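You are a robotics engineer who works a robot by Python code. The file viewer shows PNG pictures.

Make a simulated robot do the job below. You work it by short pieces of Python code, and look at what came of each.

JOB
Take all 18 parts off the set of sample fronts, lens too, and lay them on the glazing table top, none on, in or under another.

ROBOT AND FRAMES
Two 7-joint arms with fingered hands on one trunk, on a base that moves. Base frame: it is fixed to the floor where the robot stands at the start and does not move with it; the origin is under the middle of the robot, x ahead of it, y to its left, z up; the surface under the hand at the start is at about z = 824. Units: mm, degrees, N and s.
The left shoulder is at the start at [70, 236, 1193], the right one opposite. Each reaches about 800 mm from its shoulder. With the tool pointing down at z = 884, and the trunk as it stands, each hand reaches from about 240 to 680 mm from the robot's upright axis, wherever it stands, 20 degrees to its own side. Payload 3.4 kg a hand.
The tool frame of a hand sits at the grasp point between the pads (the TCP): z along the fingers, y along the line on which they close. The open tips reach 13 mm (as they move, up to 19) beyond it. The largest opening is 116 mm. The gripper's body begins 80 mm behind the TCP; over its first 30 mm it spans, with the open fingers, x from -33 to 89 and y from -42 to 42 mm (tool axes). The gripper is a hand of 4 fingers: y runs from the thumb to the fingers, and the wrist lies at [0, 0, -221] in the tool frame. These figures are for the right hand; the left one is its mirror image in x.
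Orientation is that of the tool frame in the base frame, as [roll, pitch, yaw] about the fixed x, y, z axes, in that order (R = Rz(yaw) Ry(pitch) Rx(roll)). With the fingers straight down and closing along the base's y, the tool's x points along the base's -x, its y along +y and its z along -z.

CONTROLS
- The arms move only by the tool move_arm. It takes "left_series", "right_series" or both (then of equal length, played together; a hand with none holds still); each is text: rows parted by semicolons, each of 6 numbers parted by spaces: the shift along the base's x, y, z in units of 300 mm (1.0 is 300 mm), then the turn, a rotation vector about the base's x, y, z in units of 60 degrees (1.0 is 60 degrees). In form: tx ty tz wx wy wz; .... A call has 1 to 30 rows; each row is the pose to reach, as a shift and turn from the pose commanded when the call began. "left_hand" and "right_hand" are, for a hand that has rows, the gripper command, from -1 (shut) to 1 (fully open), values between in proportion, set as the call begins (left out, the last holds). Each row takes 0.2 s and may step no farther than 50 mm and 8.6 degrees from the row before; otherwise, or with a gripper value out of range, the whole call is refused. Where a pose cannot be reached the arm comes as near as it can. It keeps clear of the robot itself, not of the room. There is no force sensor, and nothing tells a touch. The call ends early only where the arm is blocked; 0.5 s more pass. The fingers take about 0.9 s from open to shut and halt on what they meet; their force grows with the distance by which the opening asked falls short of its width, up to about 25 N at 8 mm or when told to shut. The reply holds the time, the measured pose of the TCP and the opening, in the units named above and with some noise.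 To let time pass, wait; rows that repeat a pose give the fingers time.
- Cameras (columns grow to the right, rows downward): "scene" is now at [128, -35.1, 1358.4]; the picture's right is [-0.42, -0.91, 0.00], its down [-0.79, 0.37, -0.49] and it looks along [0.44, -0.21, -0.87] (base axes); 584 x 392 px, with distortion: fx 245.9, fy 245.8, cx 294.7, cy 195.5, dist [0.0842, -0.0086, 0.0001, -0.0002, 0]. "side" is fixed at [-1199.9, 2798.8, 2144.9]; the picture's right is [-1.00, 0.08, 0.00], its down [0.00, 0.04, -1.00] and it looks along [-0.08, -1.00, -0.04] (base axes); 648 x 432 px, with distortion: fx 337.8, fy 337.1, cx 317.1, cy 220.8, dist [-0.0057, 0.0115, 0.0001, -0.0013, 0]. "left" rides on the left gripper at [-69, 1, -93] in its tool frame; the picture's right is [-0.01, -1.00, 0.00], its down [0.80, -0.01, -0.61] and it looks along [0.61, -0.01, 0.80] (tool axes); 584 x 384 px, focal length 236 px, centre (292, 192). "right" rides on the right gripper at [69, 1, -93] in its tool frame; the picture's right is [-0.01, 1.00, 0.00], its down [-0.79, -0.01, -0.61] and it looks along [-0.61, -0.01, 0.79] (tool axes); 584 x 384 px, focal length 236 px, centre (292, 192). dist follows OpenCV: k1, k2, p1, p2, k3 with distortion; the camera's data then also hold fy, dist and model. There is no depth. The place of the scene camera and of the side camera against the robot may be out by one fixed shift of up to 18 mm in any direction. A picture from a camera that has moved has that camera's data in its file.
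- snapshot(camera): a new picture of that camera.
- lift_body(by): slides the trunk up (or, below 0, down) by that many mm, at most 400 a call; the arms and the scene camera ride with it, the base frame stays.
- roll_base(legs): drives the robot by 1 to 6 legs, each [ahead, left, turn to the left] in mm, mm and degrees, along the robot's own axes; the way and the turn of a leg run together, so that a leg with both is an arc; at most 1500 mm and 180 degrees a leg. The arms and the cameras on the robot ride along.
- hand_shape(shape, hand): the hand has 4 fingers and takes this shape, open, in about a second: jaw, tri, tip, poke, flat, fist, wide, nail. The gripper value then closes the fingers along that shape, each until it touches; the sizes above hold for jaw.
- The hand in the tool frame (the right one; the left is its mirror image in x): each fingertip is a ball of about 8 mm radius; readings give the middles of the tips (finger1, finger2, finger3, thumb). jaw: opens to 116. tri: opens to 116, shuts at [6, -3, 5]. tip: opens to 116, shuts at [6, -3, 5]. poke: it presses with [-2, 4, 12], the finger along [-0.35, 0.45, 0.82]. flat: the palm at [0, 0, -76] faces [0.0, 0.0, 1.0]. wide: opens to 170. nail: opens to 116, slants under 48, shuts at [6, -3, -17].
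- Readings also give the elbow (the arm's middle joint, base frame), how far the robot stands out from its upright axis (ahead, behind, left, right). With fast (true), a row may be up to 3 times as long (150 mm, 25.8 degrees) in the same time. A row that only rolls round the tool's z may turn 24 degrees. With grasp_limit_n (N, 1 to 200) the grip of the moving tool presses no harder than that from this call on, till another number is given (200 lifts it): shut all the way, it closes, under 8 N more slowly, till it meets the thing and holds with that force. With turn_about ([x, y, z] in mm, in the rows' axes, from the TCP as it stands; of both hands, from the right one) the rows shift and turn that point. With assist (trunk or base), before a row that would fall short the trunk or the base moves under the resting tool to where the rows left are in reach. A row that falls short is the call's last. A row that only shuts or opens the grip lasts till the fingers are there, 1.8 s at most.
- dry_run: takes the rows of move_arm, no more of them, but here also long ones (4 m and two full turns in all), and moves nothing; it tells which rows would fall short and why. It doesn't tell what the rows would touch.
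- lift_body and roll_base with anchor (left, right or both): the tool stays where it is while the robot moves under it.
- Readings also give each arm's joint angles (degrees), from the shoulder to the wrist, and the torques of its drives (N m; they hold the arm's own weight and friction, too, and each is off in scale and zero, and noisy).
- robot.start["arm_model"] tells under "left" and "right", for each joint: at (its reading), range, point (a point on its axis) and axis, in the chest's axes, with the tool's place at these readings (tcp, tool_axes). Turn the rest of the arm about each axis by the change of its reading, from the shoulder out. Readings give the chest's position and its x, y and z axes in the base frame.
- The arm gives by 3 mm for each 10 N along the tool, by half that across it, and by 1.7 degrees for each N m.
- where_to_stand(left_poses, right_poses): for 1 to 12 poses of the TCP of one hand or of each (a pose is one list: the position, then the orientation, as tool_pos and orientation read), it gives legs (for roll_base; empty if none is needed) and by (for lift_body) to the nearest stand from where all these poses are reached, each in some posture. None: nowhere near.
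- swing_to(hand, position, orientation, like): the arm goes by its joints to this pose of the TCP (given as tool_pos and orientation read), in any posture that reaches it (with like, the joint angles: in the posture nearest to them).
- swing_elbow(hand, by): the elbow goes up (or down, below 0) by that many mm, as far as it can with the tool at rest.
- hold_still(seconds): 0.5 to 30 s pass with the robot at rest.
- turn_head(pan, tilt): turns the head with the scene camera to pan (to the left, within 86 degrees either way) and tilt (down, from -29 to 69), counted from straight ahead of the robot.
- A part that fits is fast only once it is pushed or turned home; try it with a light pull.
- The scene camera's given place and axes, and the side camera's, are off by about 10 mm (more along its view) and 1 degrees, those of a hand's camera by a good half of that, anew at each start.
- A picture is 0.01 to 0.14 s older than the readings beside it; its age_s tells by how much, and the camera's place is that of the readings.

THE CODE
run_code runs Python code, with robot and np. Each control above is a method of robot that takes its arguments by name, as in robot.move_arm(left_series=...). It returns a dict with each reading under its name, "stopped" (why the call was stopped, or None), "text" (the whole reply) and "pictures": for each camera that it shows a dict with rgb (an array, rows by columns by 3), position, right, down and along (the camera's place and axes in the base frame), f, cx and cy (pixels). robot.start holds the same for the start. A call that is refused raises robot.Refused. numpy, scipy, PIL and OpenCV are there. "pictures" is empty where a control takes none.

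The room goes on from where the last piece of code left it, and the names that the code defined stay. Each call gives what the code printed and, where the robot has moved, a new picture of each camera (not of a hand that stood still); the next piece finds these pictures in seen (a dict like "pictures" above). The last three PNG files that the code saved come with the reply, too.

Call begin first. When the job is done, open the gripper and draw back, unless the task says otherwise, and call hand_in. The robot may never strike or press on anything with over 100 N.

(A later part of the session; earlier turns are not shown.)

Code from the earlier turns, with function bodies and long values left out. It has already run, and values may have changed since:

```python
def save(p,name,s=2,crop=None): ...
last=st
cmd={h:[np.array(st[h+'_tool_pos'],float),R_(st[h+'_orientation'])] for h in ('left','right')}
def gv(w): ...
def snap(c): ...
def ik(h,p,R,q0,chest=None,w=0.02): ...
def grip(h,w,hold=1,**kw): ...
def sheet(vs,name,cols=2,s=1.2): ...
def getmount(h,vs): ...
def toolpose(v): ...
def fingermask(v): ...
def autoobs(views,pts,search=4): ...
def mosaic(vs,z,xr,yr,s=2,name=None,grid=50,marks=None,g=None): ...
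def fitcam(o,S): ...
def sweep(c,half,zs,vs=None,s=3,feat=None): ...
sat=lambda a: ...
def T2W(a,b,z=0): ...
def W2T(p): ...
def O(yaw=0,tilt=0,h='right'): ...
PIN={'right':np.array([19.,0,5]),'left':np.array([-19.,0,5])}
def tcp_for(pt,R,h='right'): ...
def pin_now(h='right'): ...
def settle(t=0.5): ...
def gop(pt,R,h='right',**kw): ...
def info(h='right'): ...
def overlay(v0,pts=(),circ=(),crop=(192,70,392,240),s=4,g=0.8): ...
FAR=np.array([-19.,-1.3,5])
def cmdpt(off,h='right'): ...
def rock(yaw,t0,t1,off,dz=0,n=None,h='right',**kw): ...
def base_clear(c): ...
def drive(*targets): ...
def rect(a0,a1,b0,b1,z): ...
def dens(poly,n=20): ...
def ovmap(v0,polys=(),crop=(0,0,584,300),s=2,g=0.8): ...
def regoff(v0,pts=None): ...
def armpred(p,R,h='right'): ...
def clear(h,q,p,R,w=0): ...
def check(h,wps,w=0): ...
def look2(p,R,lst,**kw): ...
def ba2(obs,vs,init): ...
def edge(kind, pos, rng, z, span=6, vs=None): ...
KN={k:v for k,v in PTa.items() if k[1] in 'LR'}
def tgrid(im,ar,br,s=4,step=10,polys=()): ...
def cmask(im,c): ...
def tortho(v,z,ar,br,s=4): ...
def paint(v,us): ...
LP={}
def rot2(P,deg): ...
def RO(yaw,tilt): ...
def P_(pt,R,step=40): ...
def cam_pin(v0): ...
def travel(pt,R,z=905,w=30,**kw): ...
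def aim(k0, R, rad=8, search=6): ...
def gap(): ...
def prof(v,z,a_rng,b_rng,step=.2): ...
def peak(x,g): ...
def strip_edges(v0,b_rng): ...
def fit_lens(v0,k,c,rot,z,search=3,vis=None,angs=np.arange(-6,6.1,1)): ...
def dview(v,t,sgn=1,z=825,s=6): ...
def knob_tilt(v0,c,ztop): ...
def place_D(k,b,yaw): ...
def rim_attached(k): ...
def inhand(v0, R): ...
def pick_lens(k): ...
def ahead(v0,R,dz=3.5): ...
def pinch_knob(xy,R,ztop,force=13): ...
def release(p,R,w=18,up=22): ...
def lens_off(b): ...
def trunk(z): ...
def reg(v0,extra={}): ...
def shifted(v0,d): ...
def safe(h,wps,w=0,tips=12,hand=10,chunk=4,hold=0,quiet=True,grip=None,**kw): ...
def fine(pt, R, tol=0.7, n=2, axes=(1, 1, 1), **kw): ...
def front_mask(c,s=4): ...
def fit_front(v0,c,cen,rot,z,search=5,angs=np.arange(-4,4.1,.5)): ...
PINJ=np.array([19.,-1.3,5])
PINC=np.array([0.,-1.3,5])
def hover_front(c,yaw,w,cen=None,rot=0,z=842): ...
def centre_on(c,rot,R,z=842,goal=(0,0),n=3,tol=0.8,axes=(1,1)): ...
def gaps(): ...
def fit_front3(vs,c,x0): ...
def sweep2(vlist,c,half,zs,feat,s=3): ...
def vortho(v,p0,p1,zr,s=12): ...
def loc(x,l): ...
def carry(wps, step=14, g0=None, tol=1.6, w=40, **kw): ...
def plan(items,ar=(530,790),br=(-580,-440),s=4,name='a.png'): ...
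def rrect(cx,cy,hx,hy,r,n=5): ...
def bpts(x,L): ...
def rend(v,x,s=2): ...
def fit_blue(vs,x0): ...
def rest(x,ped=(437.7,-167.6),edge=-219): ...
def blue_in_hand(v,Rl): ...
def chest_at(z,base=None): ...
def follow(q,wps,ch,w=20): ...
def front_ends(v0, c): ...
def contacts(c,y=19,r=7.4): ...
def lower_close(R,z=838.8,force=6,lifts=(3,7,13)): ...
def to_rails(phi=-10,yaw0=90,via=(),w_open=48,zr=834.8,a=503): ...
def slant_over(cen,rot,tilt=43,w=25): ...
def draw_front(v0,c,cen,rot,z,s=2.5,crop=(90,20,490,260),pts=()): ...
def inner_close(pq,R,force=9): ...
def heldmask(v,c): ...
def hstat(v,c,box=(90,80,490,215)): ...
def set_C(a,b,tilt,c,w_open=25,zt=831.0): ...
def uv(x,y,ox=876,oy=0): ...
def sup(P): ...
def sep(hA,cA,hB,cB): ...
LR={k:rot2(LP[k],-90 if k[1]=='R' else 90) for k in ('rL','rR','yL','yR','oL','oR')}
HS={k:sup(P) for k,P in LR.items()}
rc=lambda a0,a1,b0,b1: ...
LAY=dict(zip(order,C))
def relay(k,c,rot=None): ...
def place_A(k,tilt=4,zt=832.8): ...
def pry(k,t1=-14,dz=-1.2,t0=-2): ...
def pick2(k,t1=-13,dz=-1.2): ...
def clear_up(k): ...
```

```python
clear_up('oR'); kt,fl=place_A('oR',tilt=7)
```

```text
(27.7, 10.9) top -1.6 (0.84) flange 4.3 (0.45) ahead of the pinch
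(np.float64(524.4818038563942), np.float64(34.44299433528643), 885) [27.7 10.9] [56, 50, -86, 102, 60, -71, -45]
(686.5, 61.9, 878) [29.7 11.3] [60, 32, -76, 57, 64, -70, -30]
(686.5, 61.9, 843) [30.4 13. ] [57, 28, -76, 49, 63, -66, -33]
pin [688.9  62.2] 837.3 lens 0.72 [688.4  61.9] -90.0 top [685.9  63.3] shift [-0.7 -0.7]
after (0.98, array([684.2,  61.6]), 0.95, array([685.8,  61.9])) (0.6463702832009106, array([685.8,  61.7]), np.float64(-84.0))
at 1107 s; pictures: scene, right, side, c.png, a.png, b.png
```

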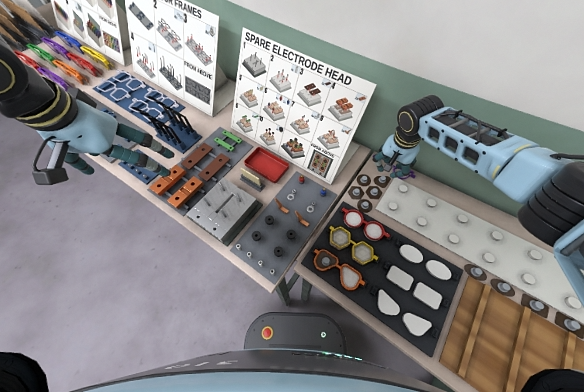

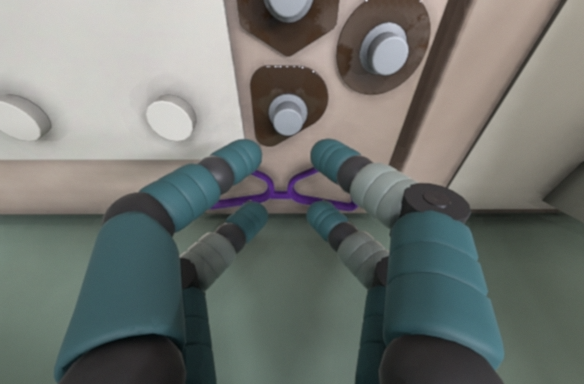

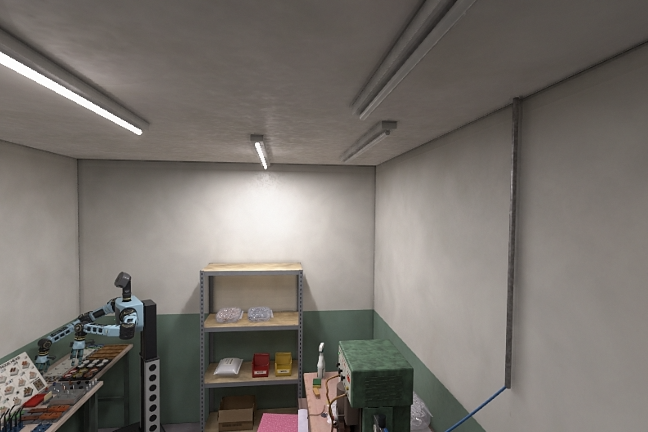

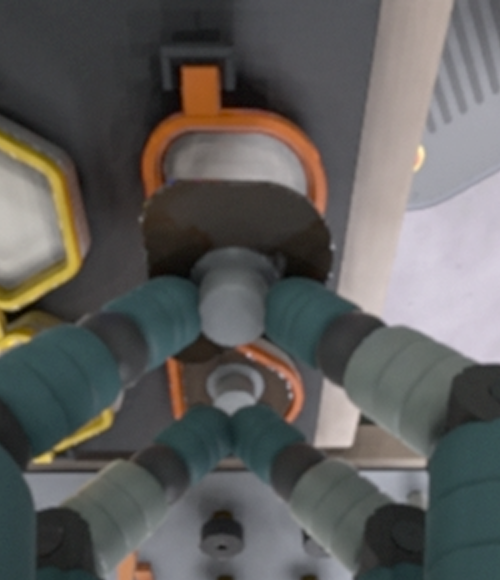

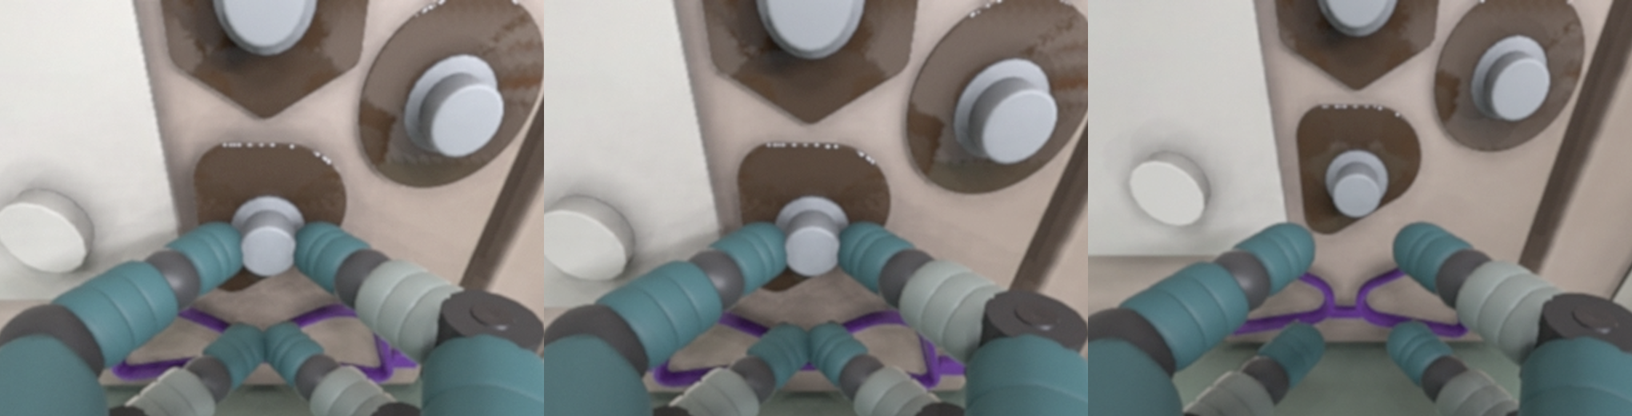

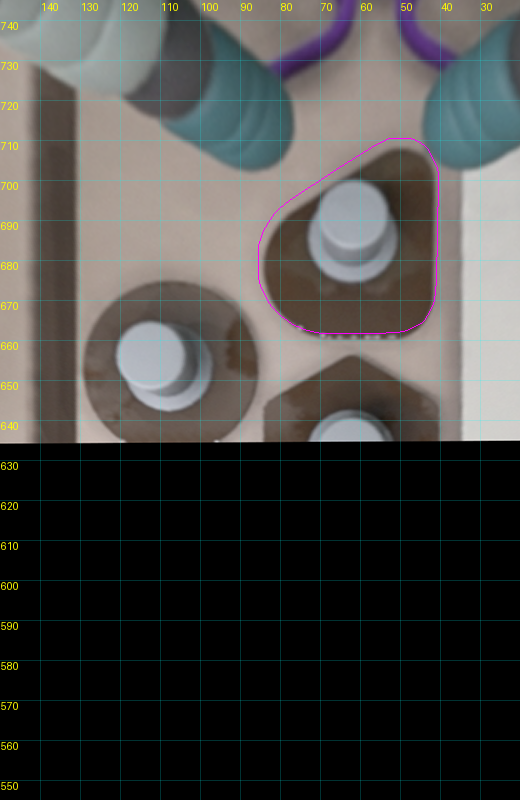

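```python
LP['oL']=LP['oL']*0.975; LR['oL']=rot2(LP['oL'],90); HS['oL']=sup(LR['oL'])
relay('oR',(685.2,61.7))
safe('right',[P_(T2W(600,60,900),RO(0,4),25)],w=21); trunk(1265)
pick2('oL',t1=-14); info()
```

```text
gap 6.0 {'rR': [573.2, 64], 'yR': [599.3, 106], 'yL': [630.3, 62.2], 'rL': [652.5, 108.3], 'oR': [685.2, 61.7], 'oL': [705.5, 111.1]}
chest [68.6, -23.6, 1268.7] pin [599.7  72.4 890.9]
aim score 0.98 seen-map [-1.4  1. ] move [0.8 1. ]
knob ahead -0.2 (0.99)
gap 27.4 [[18.8, 13.2, 4.0], [-19.1, 5.9, 3.3], [-19.1, -6.7, 3.5], [19.2, -14.2, 4.7]] pin [360.9  82.7 849.9] top 0.6 (0.71) flange 0.2 (0.35) ahead of the pinch
(26.3, 9.6) [[18.5, 12.1, 3.6], [-18.7, 3.8, 2.3], [-18.9, -5.8, 3.8], [19.2, -14.2, 4.7]]
(27.7, 11.6)
pin [359.3  80.3 865.4] w 9.5 tips [[19.3, 13.5, 3.7], [-19.2, 5.8, 4.0], [-18.9, -5.8, 3.8], [19.2, -14.2, 4.7]] q [33.0, 52.0, -77.0, 134.0, 37.0, -76.0, 112.0] elb [460.7, -278.2, 1108.6] out [439.0, 263.0, 569.0, 501.0]
at 1127 s; pictures: scene, right, left, side, a.png
```

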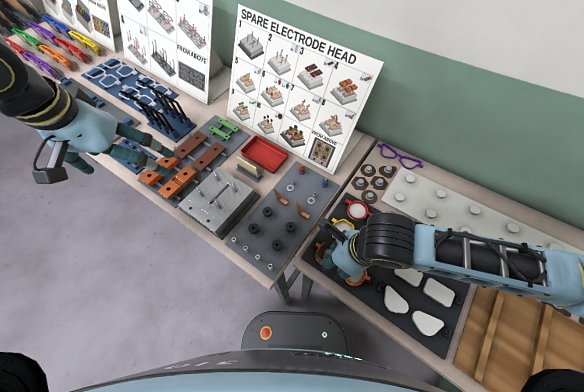

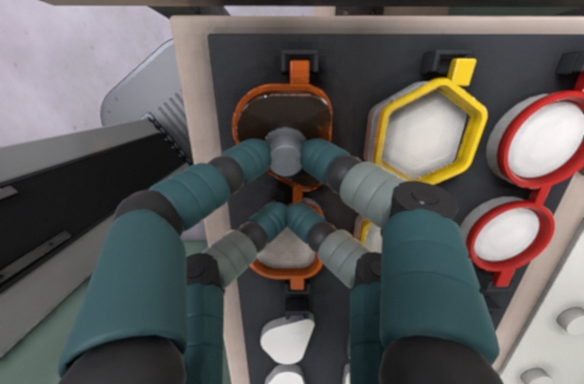

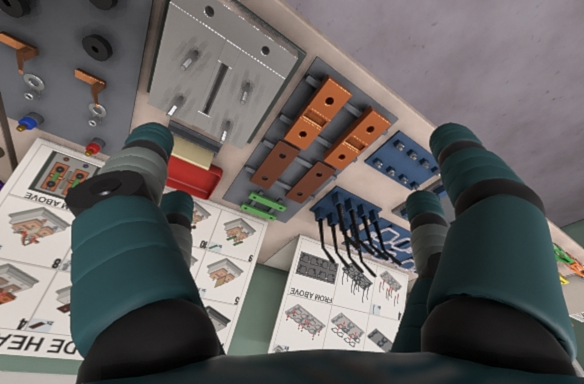

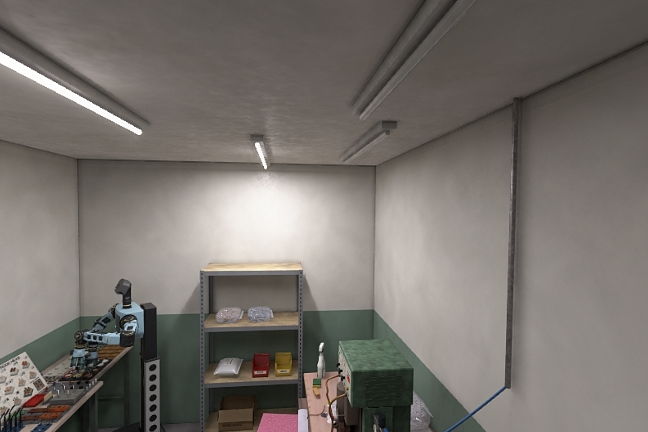

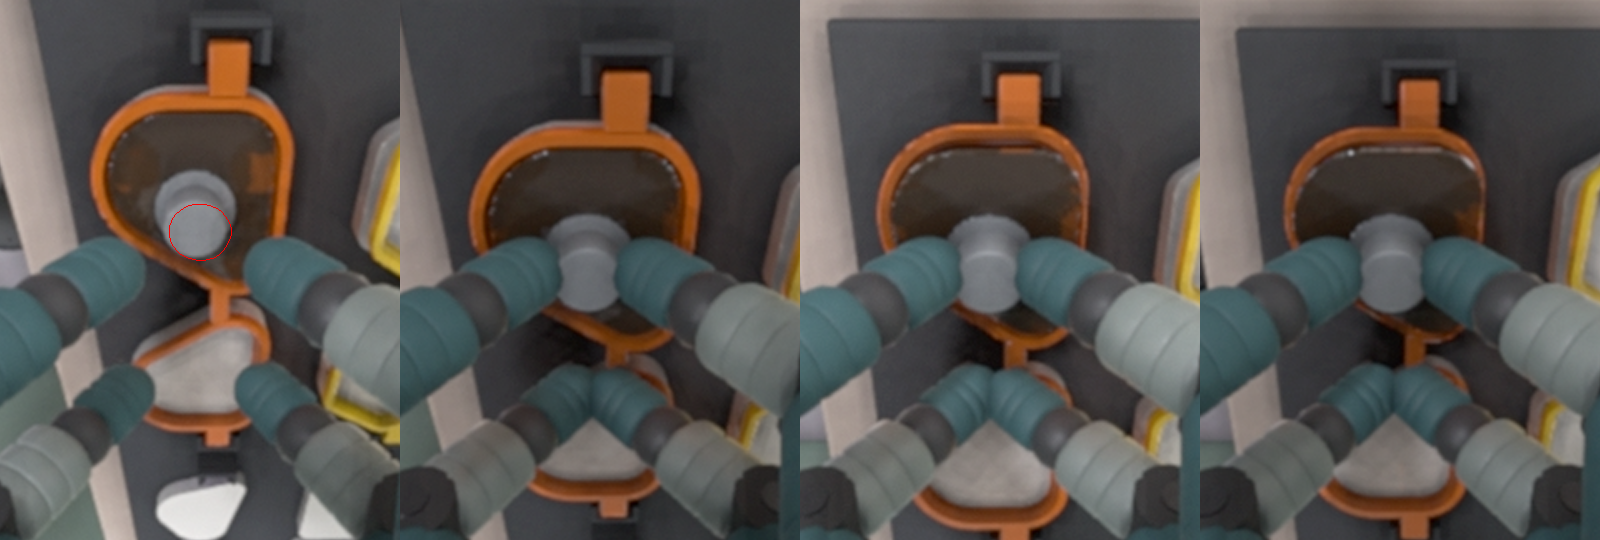

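```python
LAY['oL']=[705.0,110.0]
clear_up('oL'); kt,fl=place_A('oL',tilt=8); info()
```

```text
(26.4, 12.6) top -0.2 (0.66) flange 4.3 (0.36) ahead of the pinch
(np.float64(533.7621273403338), 70, 885) [26.1 12.6] [54, 46, -74, 103, 61, -88, 44]
(705.0, 85, 878) [26.1 11.8] [66, 30, -76, 56, 65, -75, -30]
(705.0, 110.0, 843) [26.1 13. ] [65, 20, -76, 41, 64, -70, -34]
pin [704.8 109.8] 837.0 lens 0.9 [706.9 110.1] 90.0 top [705.2 109.4] shift [-1.   0.2]
pin [703.9 109.4] 835.8 lens 0.9 [706.  109.7] 90.0 top [704.3 108.9] shift [-0.2  0.7]
after (0.99, array([704.7, 110.8]), 0.84, array([705.7, 110.4])) (0.9379518866810612, array([705.7, 110.8]), np.float64(88.0))
pin [700.7 126.2 865.2] w 22.8 tips [[19.1, 19.1, 3.2], [-19.2, 17.9, 4.5], [-19.2, -17.9, 5.0], [19.1, -19.1, 4.0]] q [66.0, 23.0, -75.0, 46.0, 64.0, -73.0, -32.0] elb [505.1, -108.2, 1165.4] out [675.0, 263.0, 570.0, 385.0]
at 1147 s; pictures: scene, right, side, c.png, a.png, b.png
```

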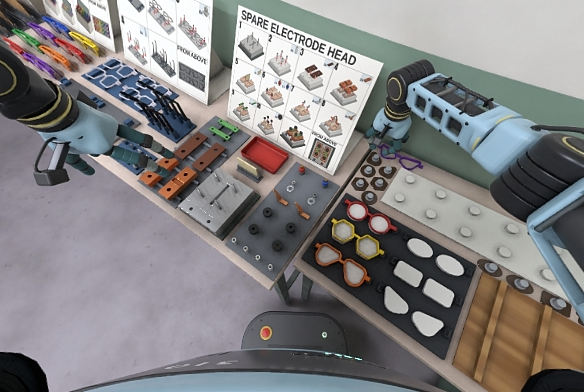

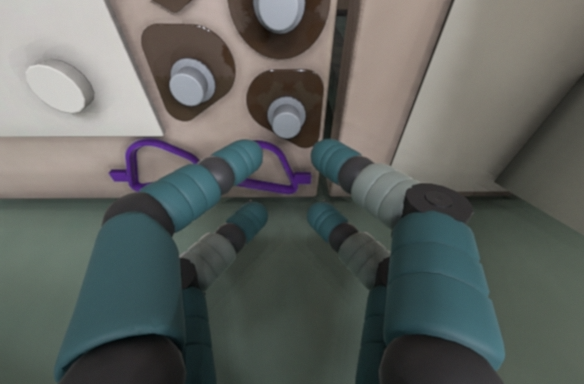

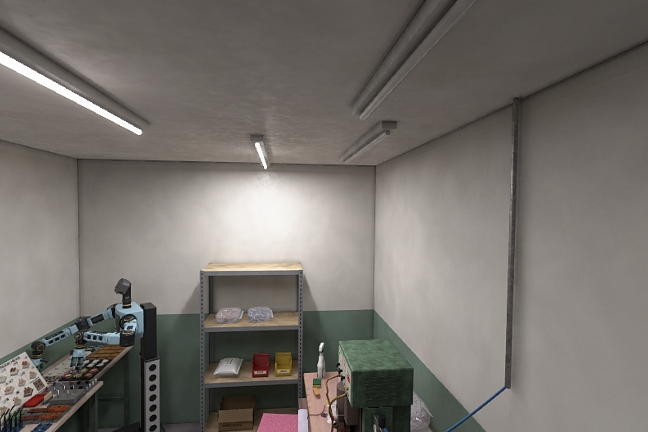

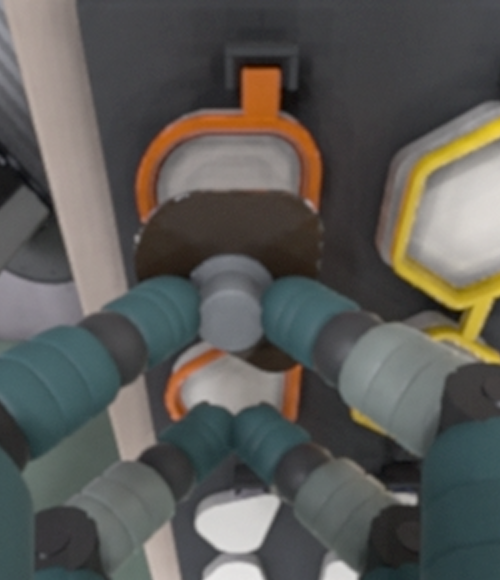

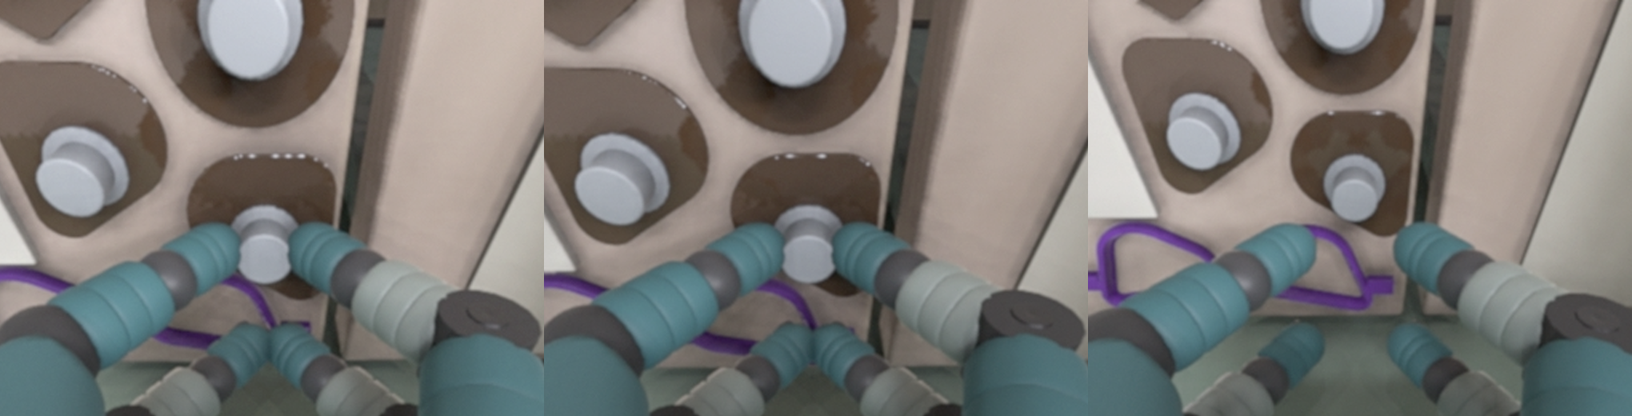

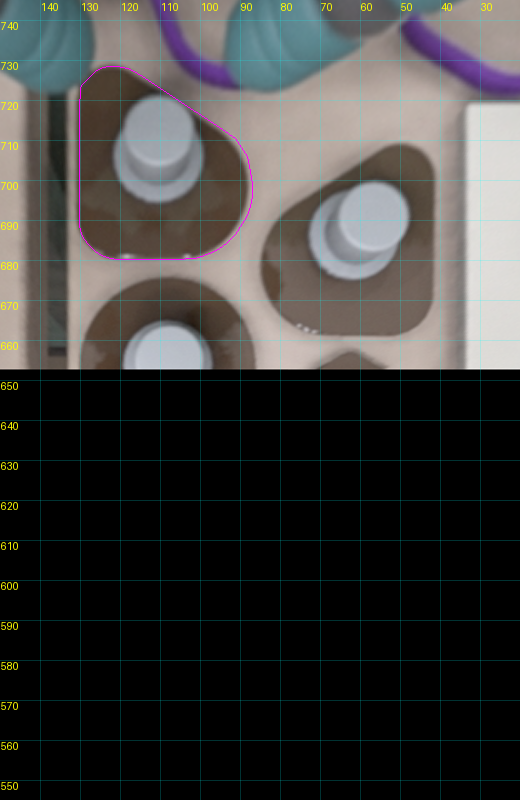

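```python
safe('right',[P_(T2W(690,85,885),RO(0,6),15),P_(T2W(580,50,895),RO(20,2),30)],w=21); trunk(1320)
PIN['right']=PINC
ff,R,v=hover_front('r',90,50); info()
p=T2W(*ff[1],858); gop(p,R,step=8,hold=1,quiet=True,grip=gv(57))
ff=centre_on('r',0,R,z=841,goal=(0,0)); settle(); v=snap('right'); print(cam_pin(v),cmdpt(PINC))
cp=cam_pin(v); tips=[cp+R.apply([sx*19,sy*36.3,0]) for sx in (1,-1) for sy in (1,-1)]
save(overlay(v,s=2,crop=(60,0,520,290),circ=[(np.r_[t[:2],841],8) for t in tips]),'a.png',1.3)
```

```text
chest [68.6, -23.3, 1321.6] pin [578.1  63.8 950.4]
front (0.88, array([511.29167552,  38.84849588]), 0.0) map [509.3  37.8]
pin [507.4  47.4 878.9] w 79.5 tips [[19.0, 48.1, 3.8], [-18.3, 48.3, 4.7], [-19.3, -47.9, 5.0], [19.7, -48.2, 4.7]] q [58.0, 50.0, -91.0, 105.0, 62.0, -72.0, -86.0] elb [506.9, -238.0, 1215.4] out [476.0, 263.0, 569.0, 490.0]
  centre 0.9 0.0 [-0.5  1.5]
  centre 0.9 0.0 [0.5 0.5]
[508.59626192  52.35006938 858.28161515] [509.65339734  52.81620466 858.        ]
at 1158 s; pictures: scene, right, left, side, a.png
```

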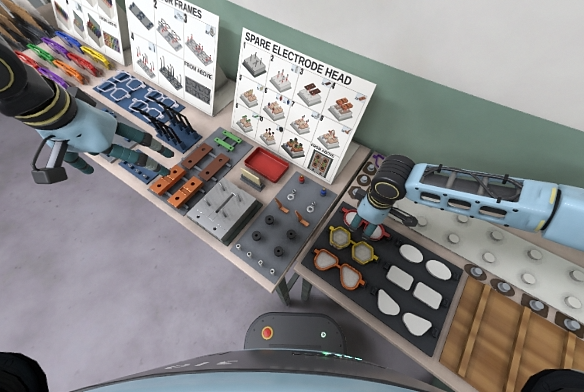

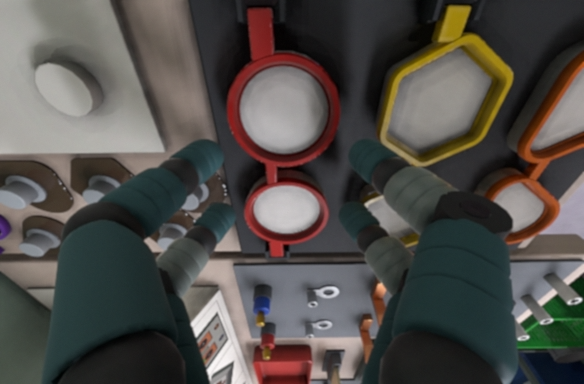

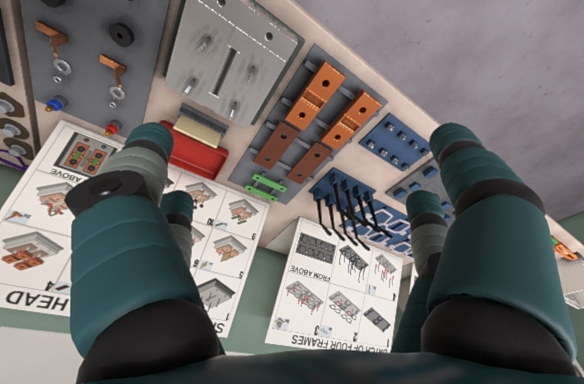

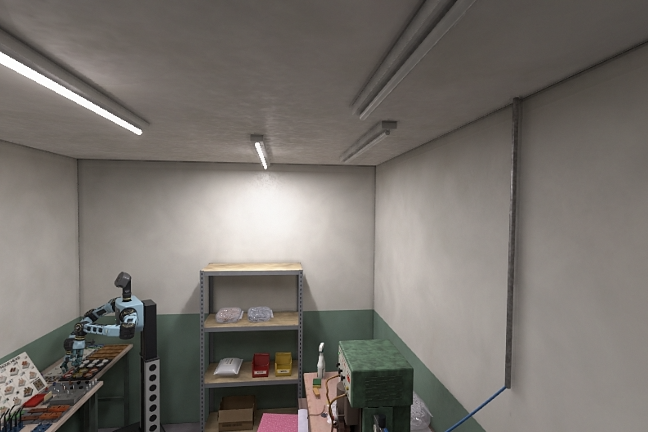

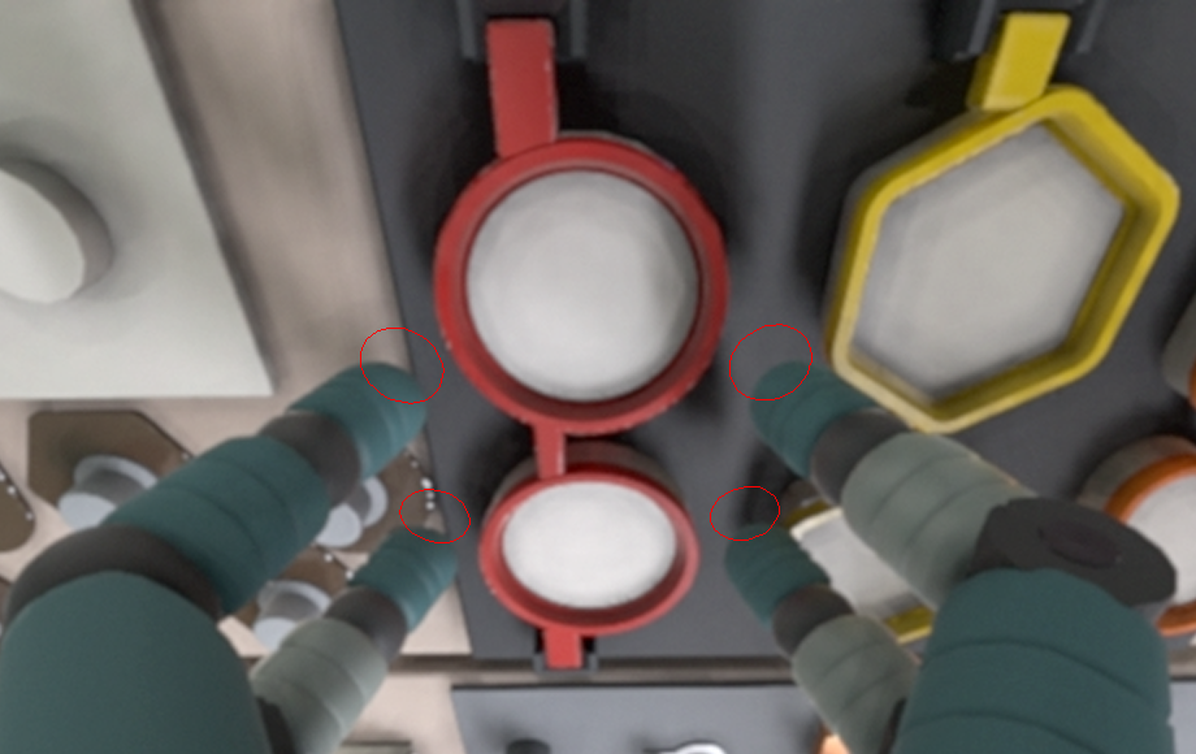

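```python
gop(cmdpt(PINC)+T2W(1.3,0),R,hold=3,quiet=True,grip=gv(53.5))
p=lower_close(R)
```

```text
down [510.3  50.9 840. ] [511.7  51.2 838.8] [511.   52.8 838.2]
closed [59.2 57.2] [[19.0, 30.1, 4.3], [-19.1, 29.6, 5.7], [-18.7, -27.6, 4.8], [18.7, -29.1, 5.4]]
3 (59.0, 59.2)
7 (59.0, 59.2)
13 (59.0, 59.2)
at 1168 s; pictures: scene, right, side, a.png
```

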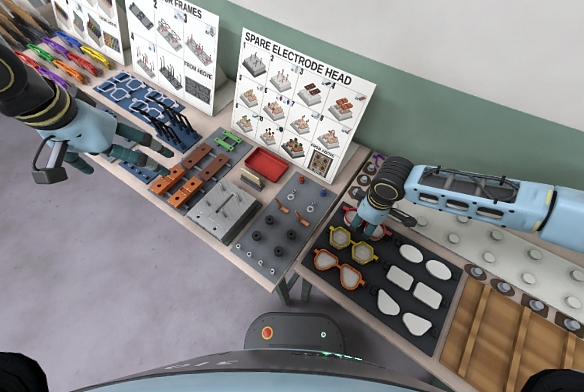

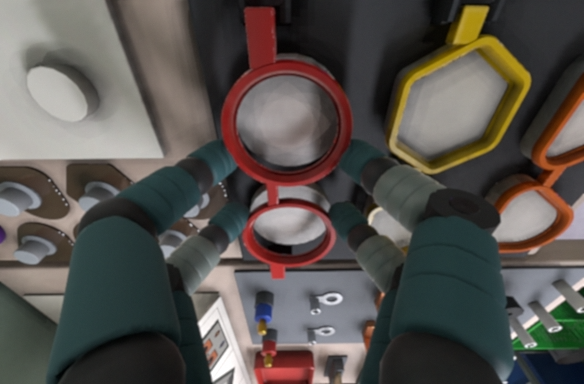

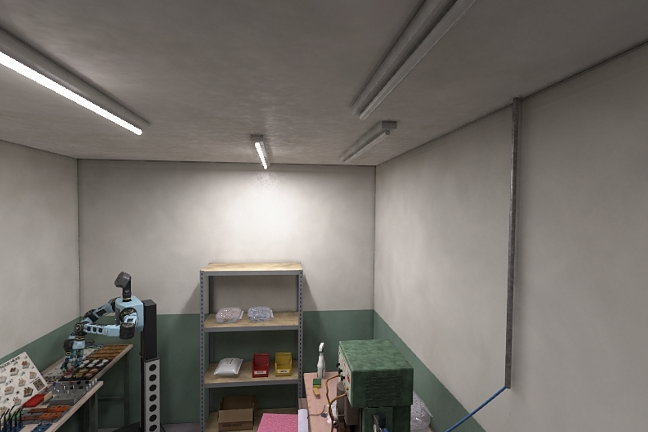

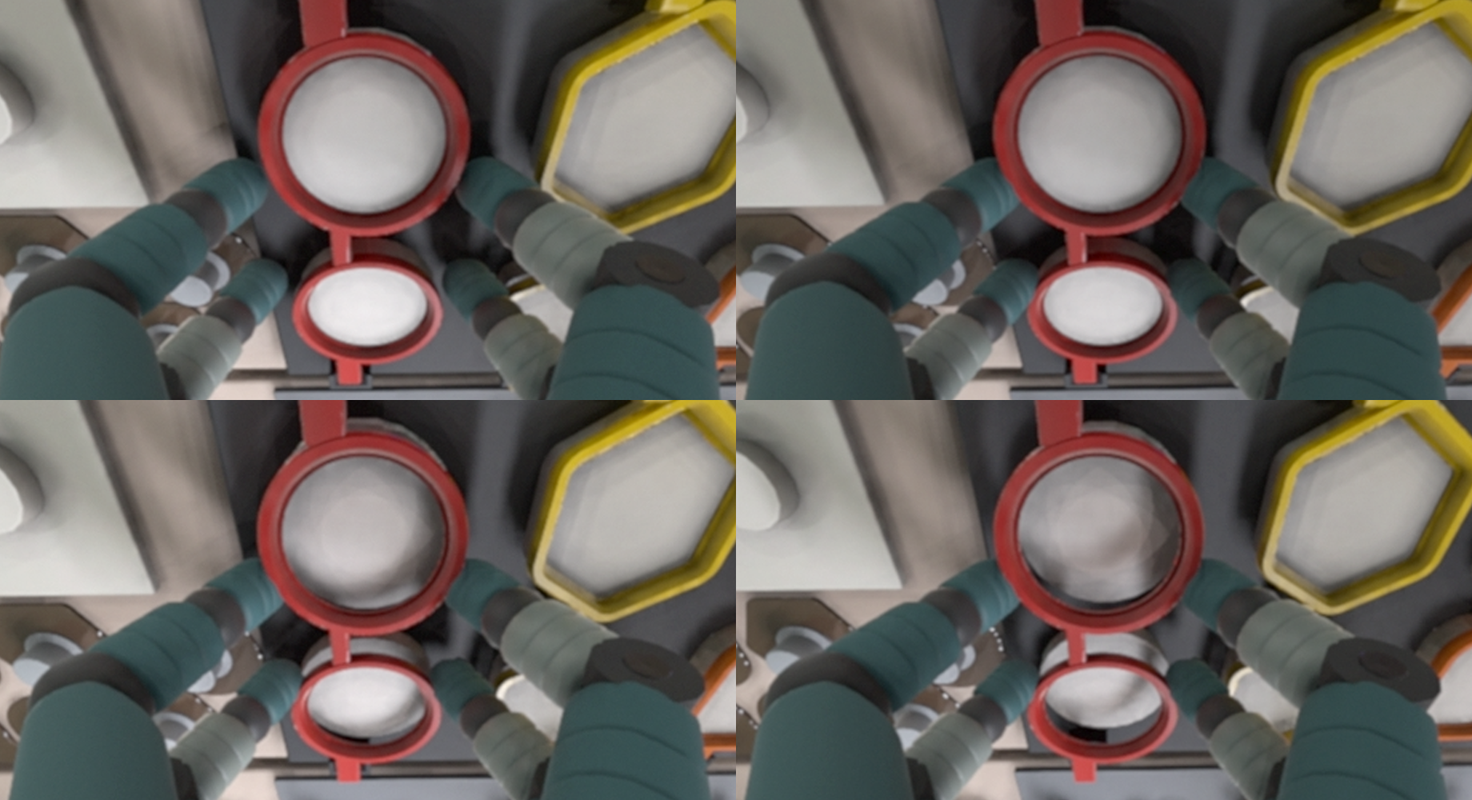

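```python
v=to_rails(phi=-4,via=[(505,-140,862,RO(88,0))],w_open=54,a=500); ff=fit_front(v,'r',(500,-312),-4,836.5); print(ff)
cen,rot=ff[1],ff[2]; R=slant_over(cen,rot,tilt=33); v=snap('right'); print(fit_front(v,'r',cen,rot,836.5)); save(draw_front(v,'r',cen,rot,836.5,crop=(90,0,490,240)),'b.png',1)
```

```text
(np.float64(512.091675518122), np.float64(40.34849588359259), 862) [59.  59.2] [56, 48, -91, 101, 61, -70, -87]
(505, -140, 862) [59.  59.2] [48, 81, -94, 119, 59, -56, -97]
(500, -312, 858) [59.  59.2] [40, 103, -98, 114, 71, -34, -122]
down [ 499.8 -313.2] 834.0 (59.5, 57.1)
(0.87, array([ 497.5, -310.5]), -4.0)
{'elb': 57, 'wri': 182, 'elbz': 393, 'lim': 14, 'q6': 37} 0.1 [60, 107, -133, 127, -17, -43, 37]
pin [ 504.8 -297.6  867.1] w 23.7 tips [[19.2, 20.4, 4.9], [-19.1, 19.6, 5.4], [-18.9, -21.9, 5.0], [17.9, -20.6, 5.0]] q [49.0, 105.0, -124.0, 127.0, -20.0, -44.0, 43.0] elb [372.0, -429.1, 1341.7] out [439.0, 263.0, 568.0, 573.0]
(0.94, array([ 498., -311.]), -4.0)
at 1193 s; pictures: scene, right, side, a.png, b.png
```

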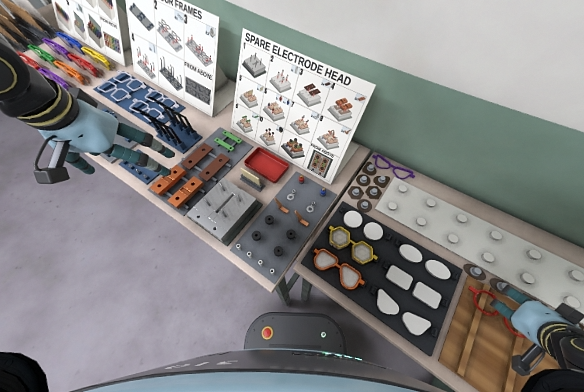

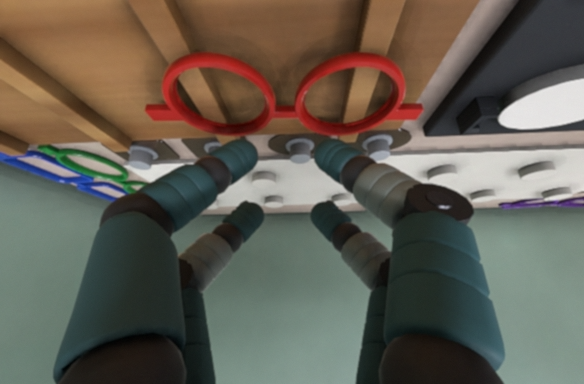

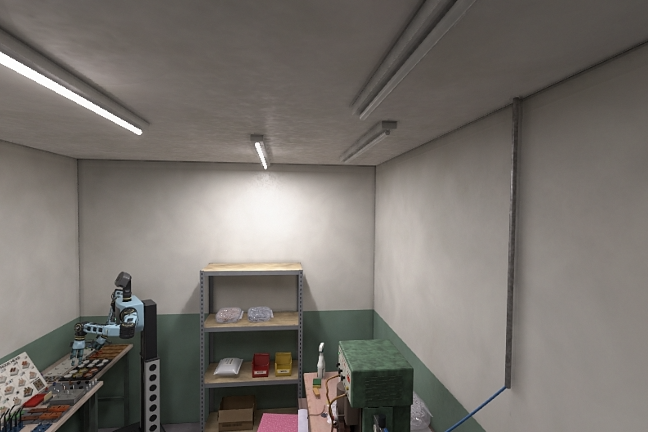

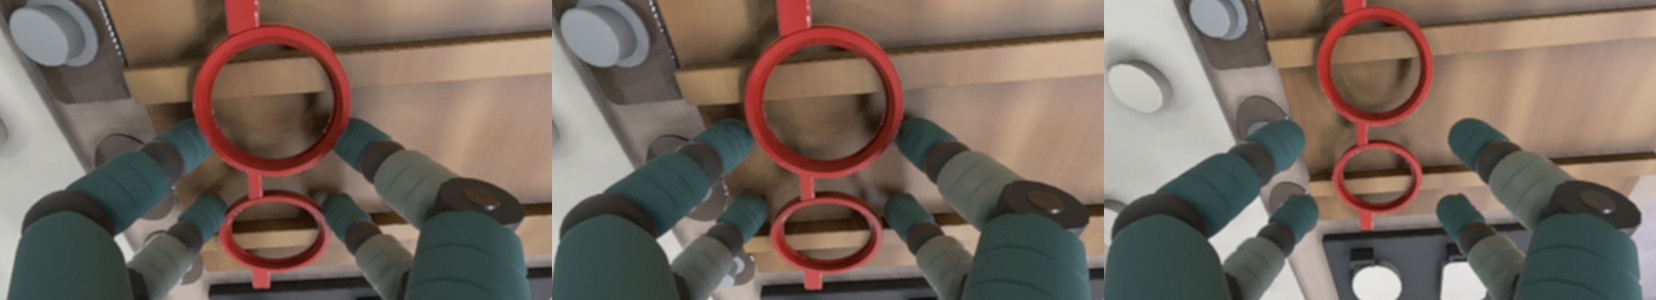

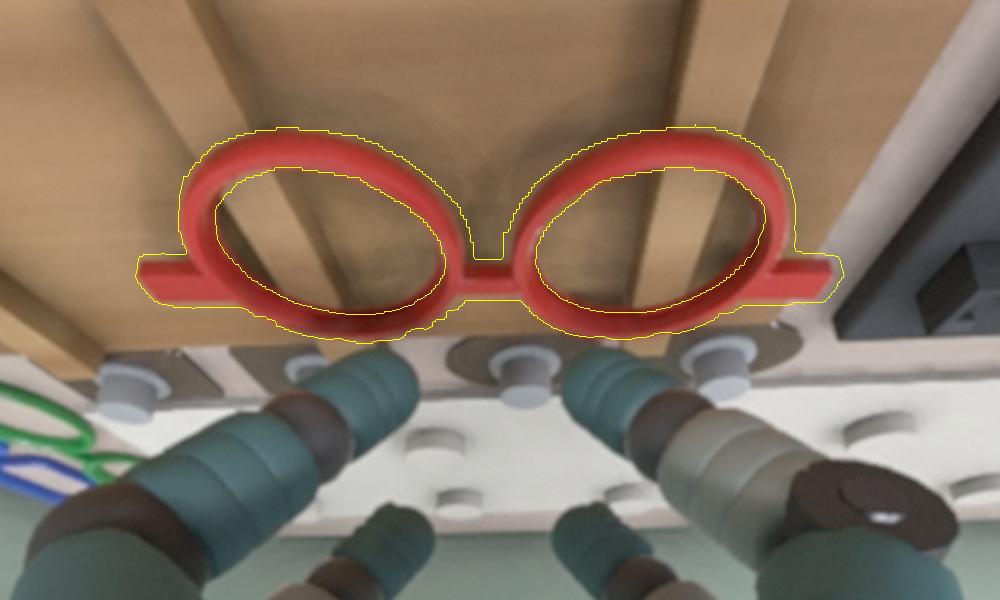

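```python
def inner_pick(c,cen,rot,R,xo=0.,z=833.2,force=6):
    pb=T2W(*(np.array(cen)+rot2(np.array([[xo,0]]),rot)[0]),z)
    gop(pb+[0,0,16],R,step=8,hold=1,quiet=True); off=fine(pb+[0,0,16],R,n=1); pq=pb+np.clip(off,-2,2)
    gop(pq+[0,0,7],R,step=4,quiet=True); gop(pq,R,step=2,hold=2,quiet=True); settle(); v=snap('right'); print('down',W2T(cam_pin(v)).round(1),cam_pin(v)[2].round(1),pin_now()[2].round(1),pq[2].round(1),last['right_fingertips'])
    C_=(110,60,470,240); ims=[overlay(v,s=2,crop=C_,g=.65)]
    grip('right',0,hold=5,grasp_limit_n=force); settle(); print('closed',gaps()); v=snap('right'); ims.append(overlay(v,s=2,crop=C_,g=.65)); print(hstat(v,c))
    gop(pq+[0,0,7],R,step=2.5,hold=1,quiet=True); settle(); v=snap('right'); print(gaps(),hstat(v,c)); ims.append(overlay(v,s=2,crop=C_,g=.65))
    settle(4); v=snap('right'); print(gaps(),hstat(v,c)); ims.append(overlay(v,s=2,crop=C_,g=.65))
    sheet(ims,'a.png',2,1.1); return pq
pq=inner_pick('r',(498,-310.8),-4,R,xo=0.5)
```

```text
down [ 498.9 -311.7] 834.5 834.5 833.2 [[18.9, 20.5, 4.7], [-19.1, 19.6, 5.4], [-18.9, -21.9, 5.0], [19.5, -20.2, 5.3]]
closed (30.5, 11.8)
[122.0, 121.1, 135.0, 442.0, 147.6]
(31.0, 13.2) [122.0, 121.0, 134.0, 440.0, 147.5]
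(31.0, 13.2) [122.0, 120.9, 134.0, 440.0, 147.5]
at 1205 s; pictures: scene, right, side, a.png
```

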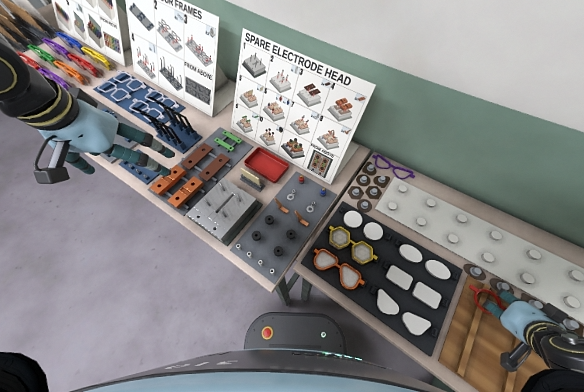

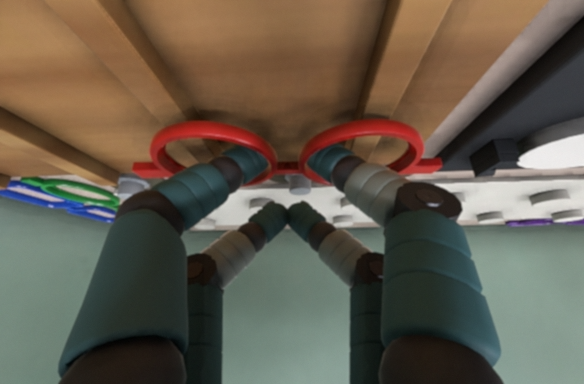

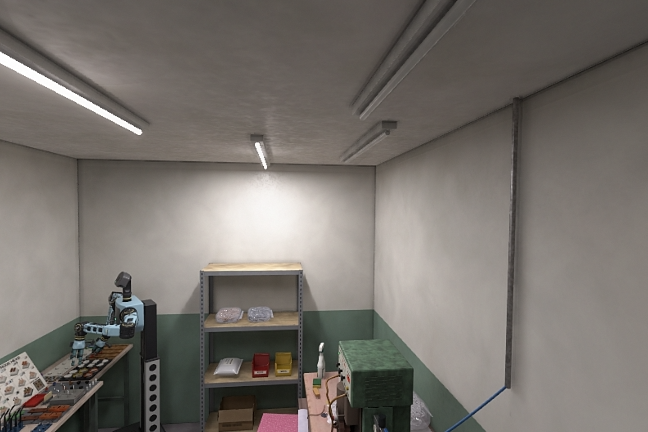

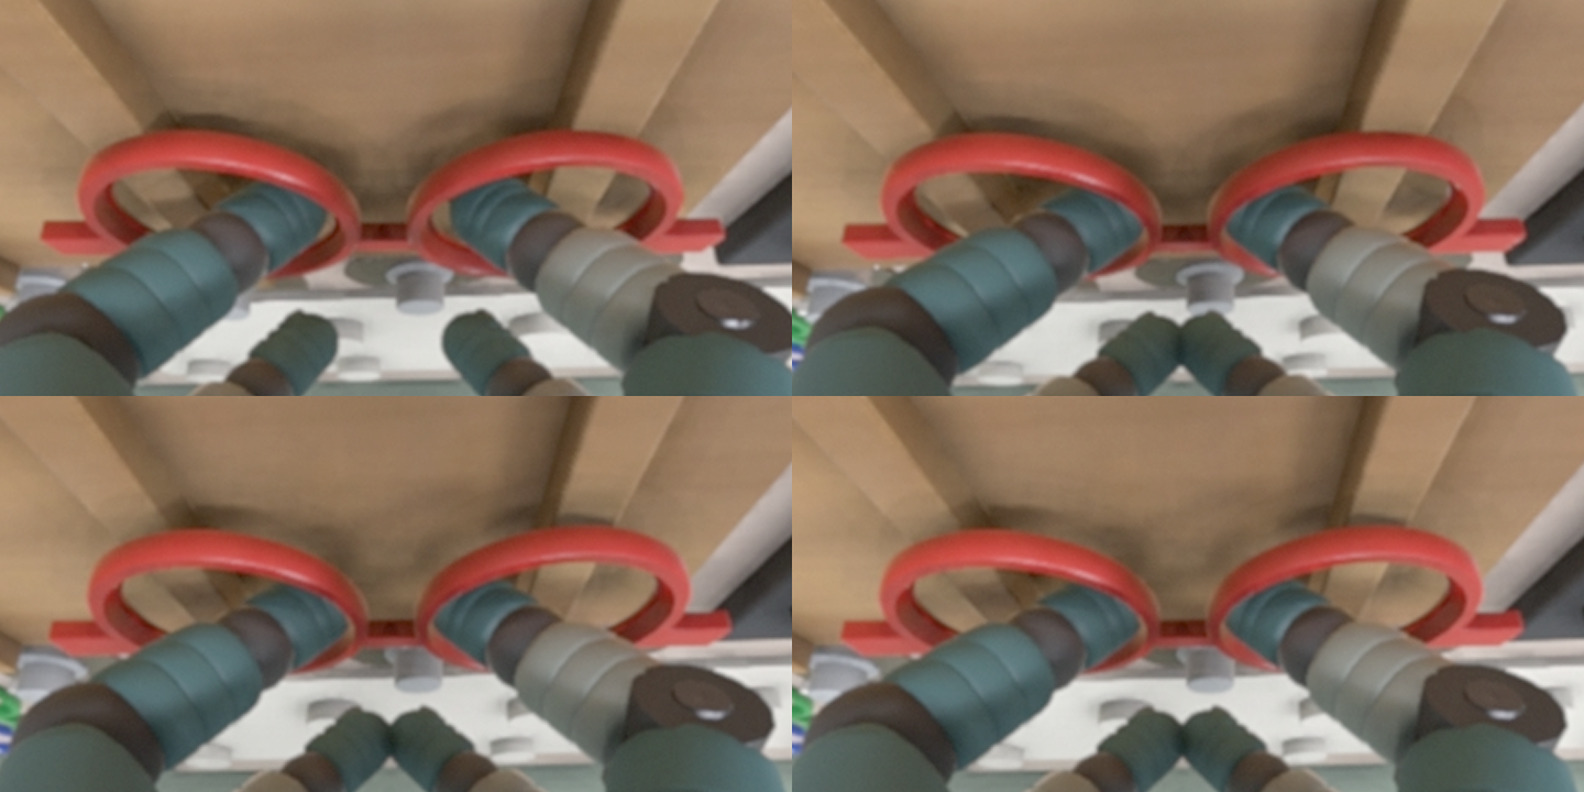

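```python
t=W2T(cmdpt(PINJ)); carry([(t[0],t[1],855,R)],step=5,w=10)
carry([(640,-250,854,RO(0,34)),(715,-110,852,RO(0,38))],step=15,w=10,tips=8)
R=RO(0,44); carry([(738,-98,848,R)],step=8,w=10,tips=5); gop(T2W(738,-98,848),R,hold=1,quiet=True); settle(); v=snap('right'); print(hstat(v,'r')); info(); print(W2T(cam_pin(v)),cam_pin(v)[2])
save(ovmap(v,crop=(0,0,584,300)),'a.png',1)
```

```text
(np.float64(498.49878202512986), np.float64(-310.8348782368721), 855) [31.  13.2] [47, 101, -123, 124, -21, -45, 46]
(640, -250, 854) [31.  13.2] [52, 89, -107, 107, 10, -37, 20]
(715, -110, 852) [31.  13.2] [56, 64, -100, 92, 21, -48, 13]
(738, -98, 848) [31.  13.2] [54, 60, -99, 86, 12, -49, 19]
[123.0, 122.0, 134.0, 438.0, 147.2]
pin [740.6 -79.9 847.7] w 8.8 tips [[19.1, 16.0, 5.1], [-19.3, 6.1, 3.6], [-18.8, -7.1, 4.3], [17.6, -15.0, 5.6]] q [54.0, 60.0, -99.0, 86.0, 12.0, -49.0, 19.0] elb [492.3, -287.7, 1225.8] out [560.0, 263.0, 569.0, 523.0]
[738.55019206 -99.19437987] 848.5211808275086
at 1214 s; pictures: scene, right, side, a.png
```

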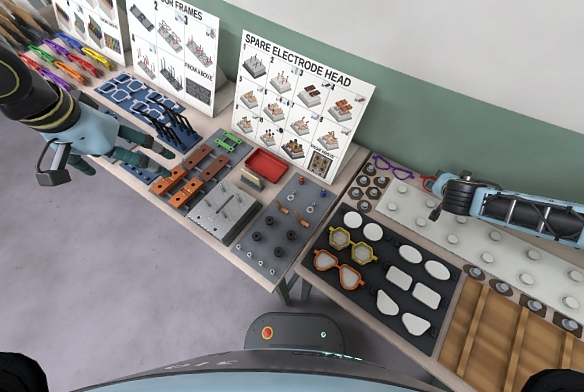

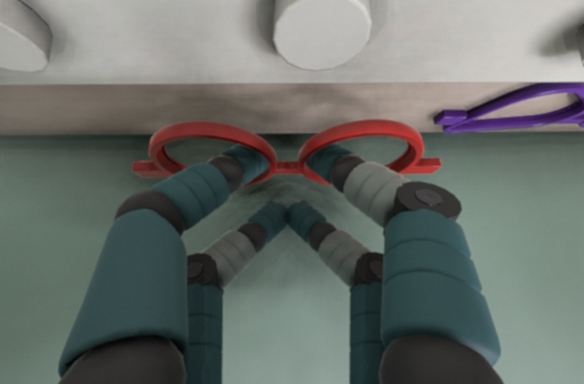

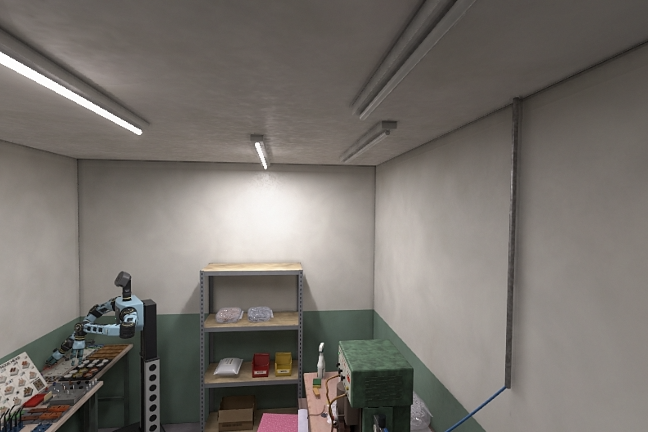

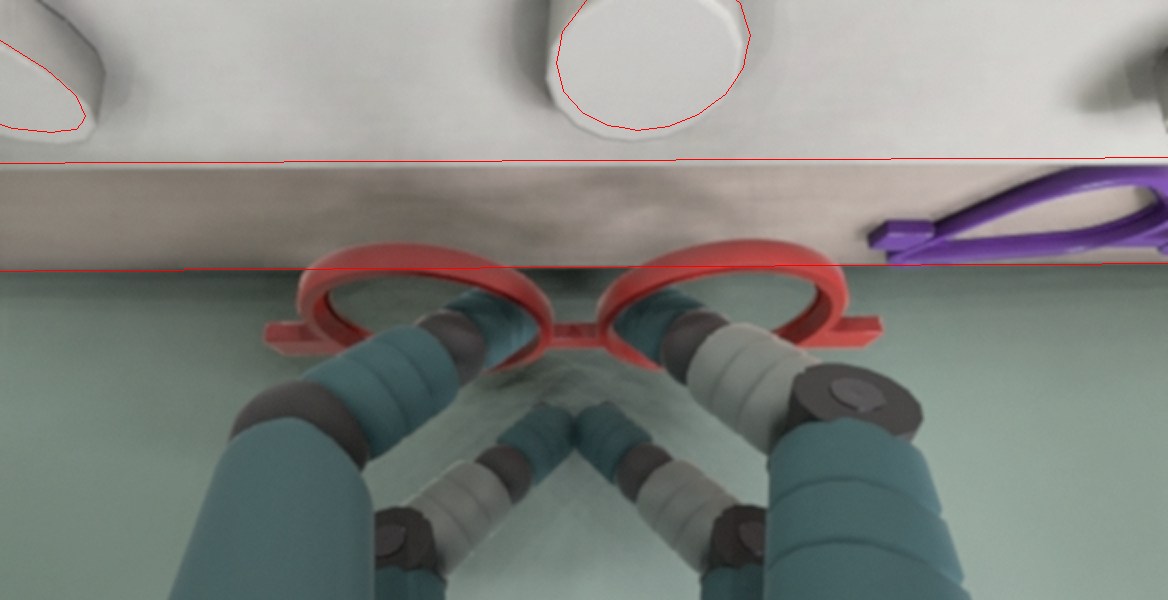

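```python
ff=set_C(749.5,-97.5,45,'r'); info()
```

```text
off [-0.4 -0.2  0.1] (31.0, 13.2) [123.0, 122.0, 134.0, 438.0, 147.5]
down [749.1 -98.7] 831.4 (30.3, 11.6) [[18.5, 15.3, 3.8], [-18.7, 6.0, 3.1], [-18.1, -5.6, 3.8], [17.6, -15.0, 5.6]]
[746.9 -97.2] [[18.5, 20.9, 5.0], [-19.1, 24.0, 4.3], [-19.0, -22.4, 4.7], [18.4, -21.4, 5.0]]
(0.82, array([746. , -97.5]), 0.0)
pin [736.2 -81.1 890.5] w 25.7 tips [[18.5, 20.9, 5.0], [-18.6, 21.8, 3.6], [-19.0, -21.0, 5.3], [18.4, -21.4, 5.0]] q [66.0, 58.0, -94.0, 70.0, 75.0, -56.0, -37.0] elb [511.2, -268.8, 1251.3] out [585.0, 263.0, 569.0, 514.0]
at 1224 s; pictures: scene, right, side, a.png, b.png
```

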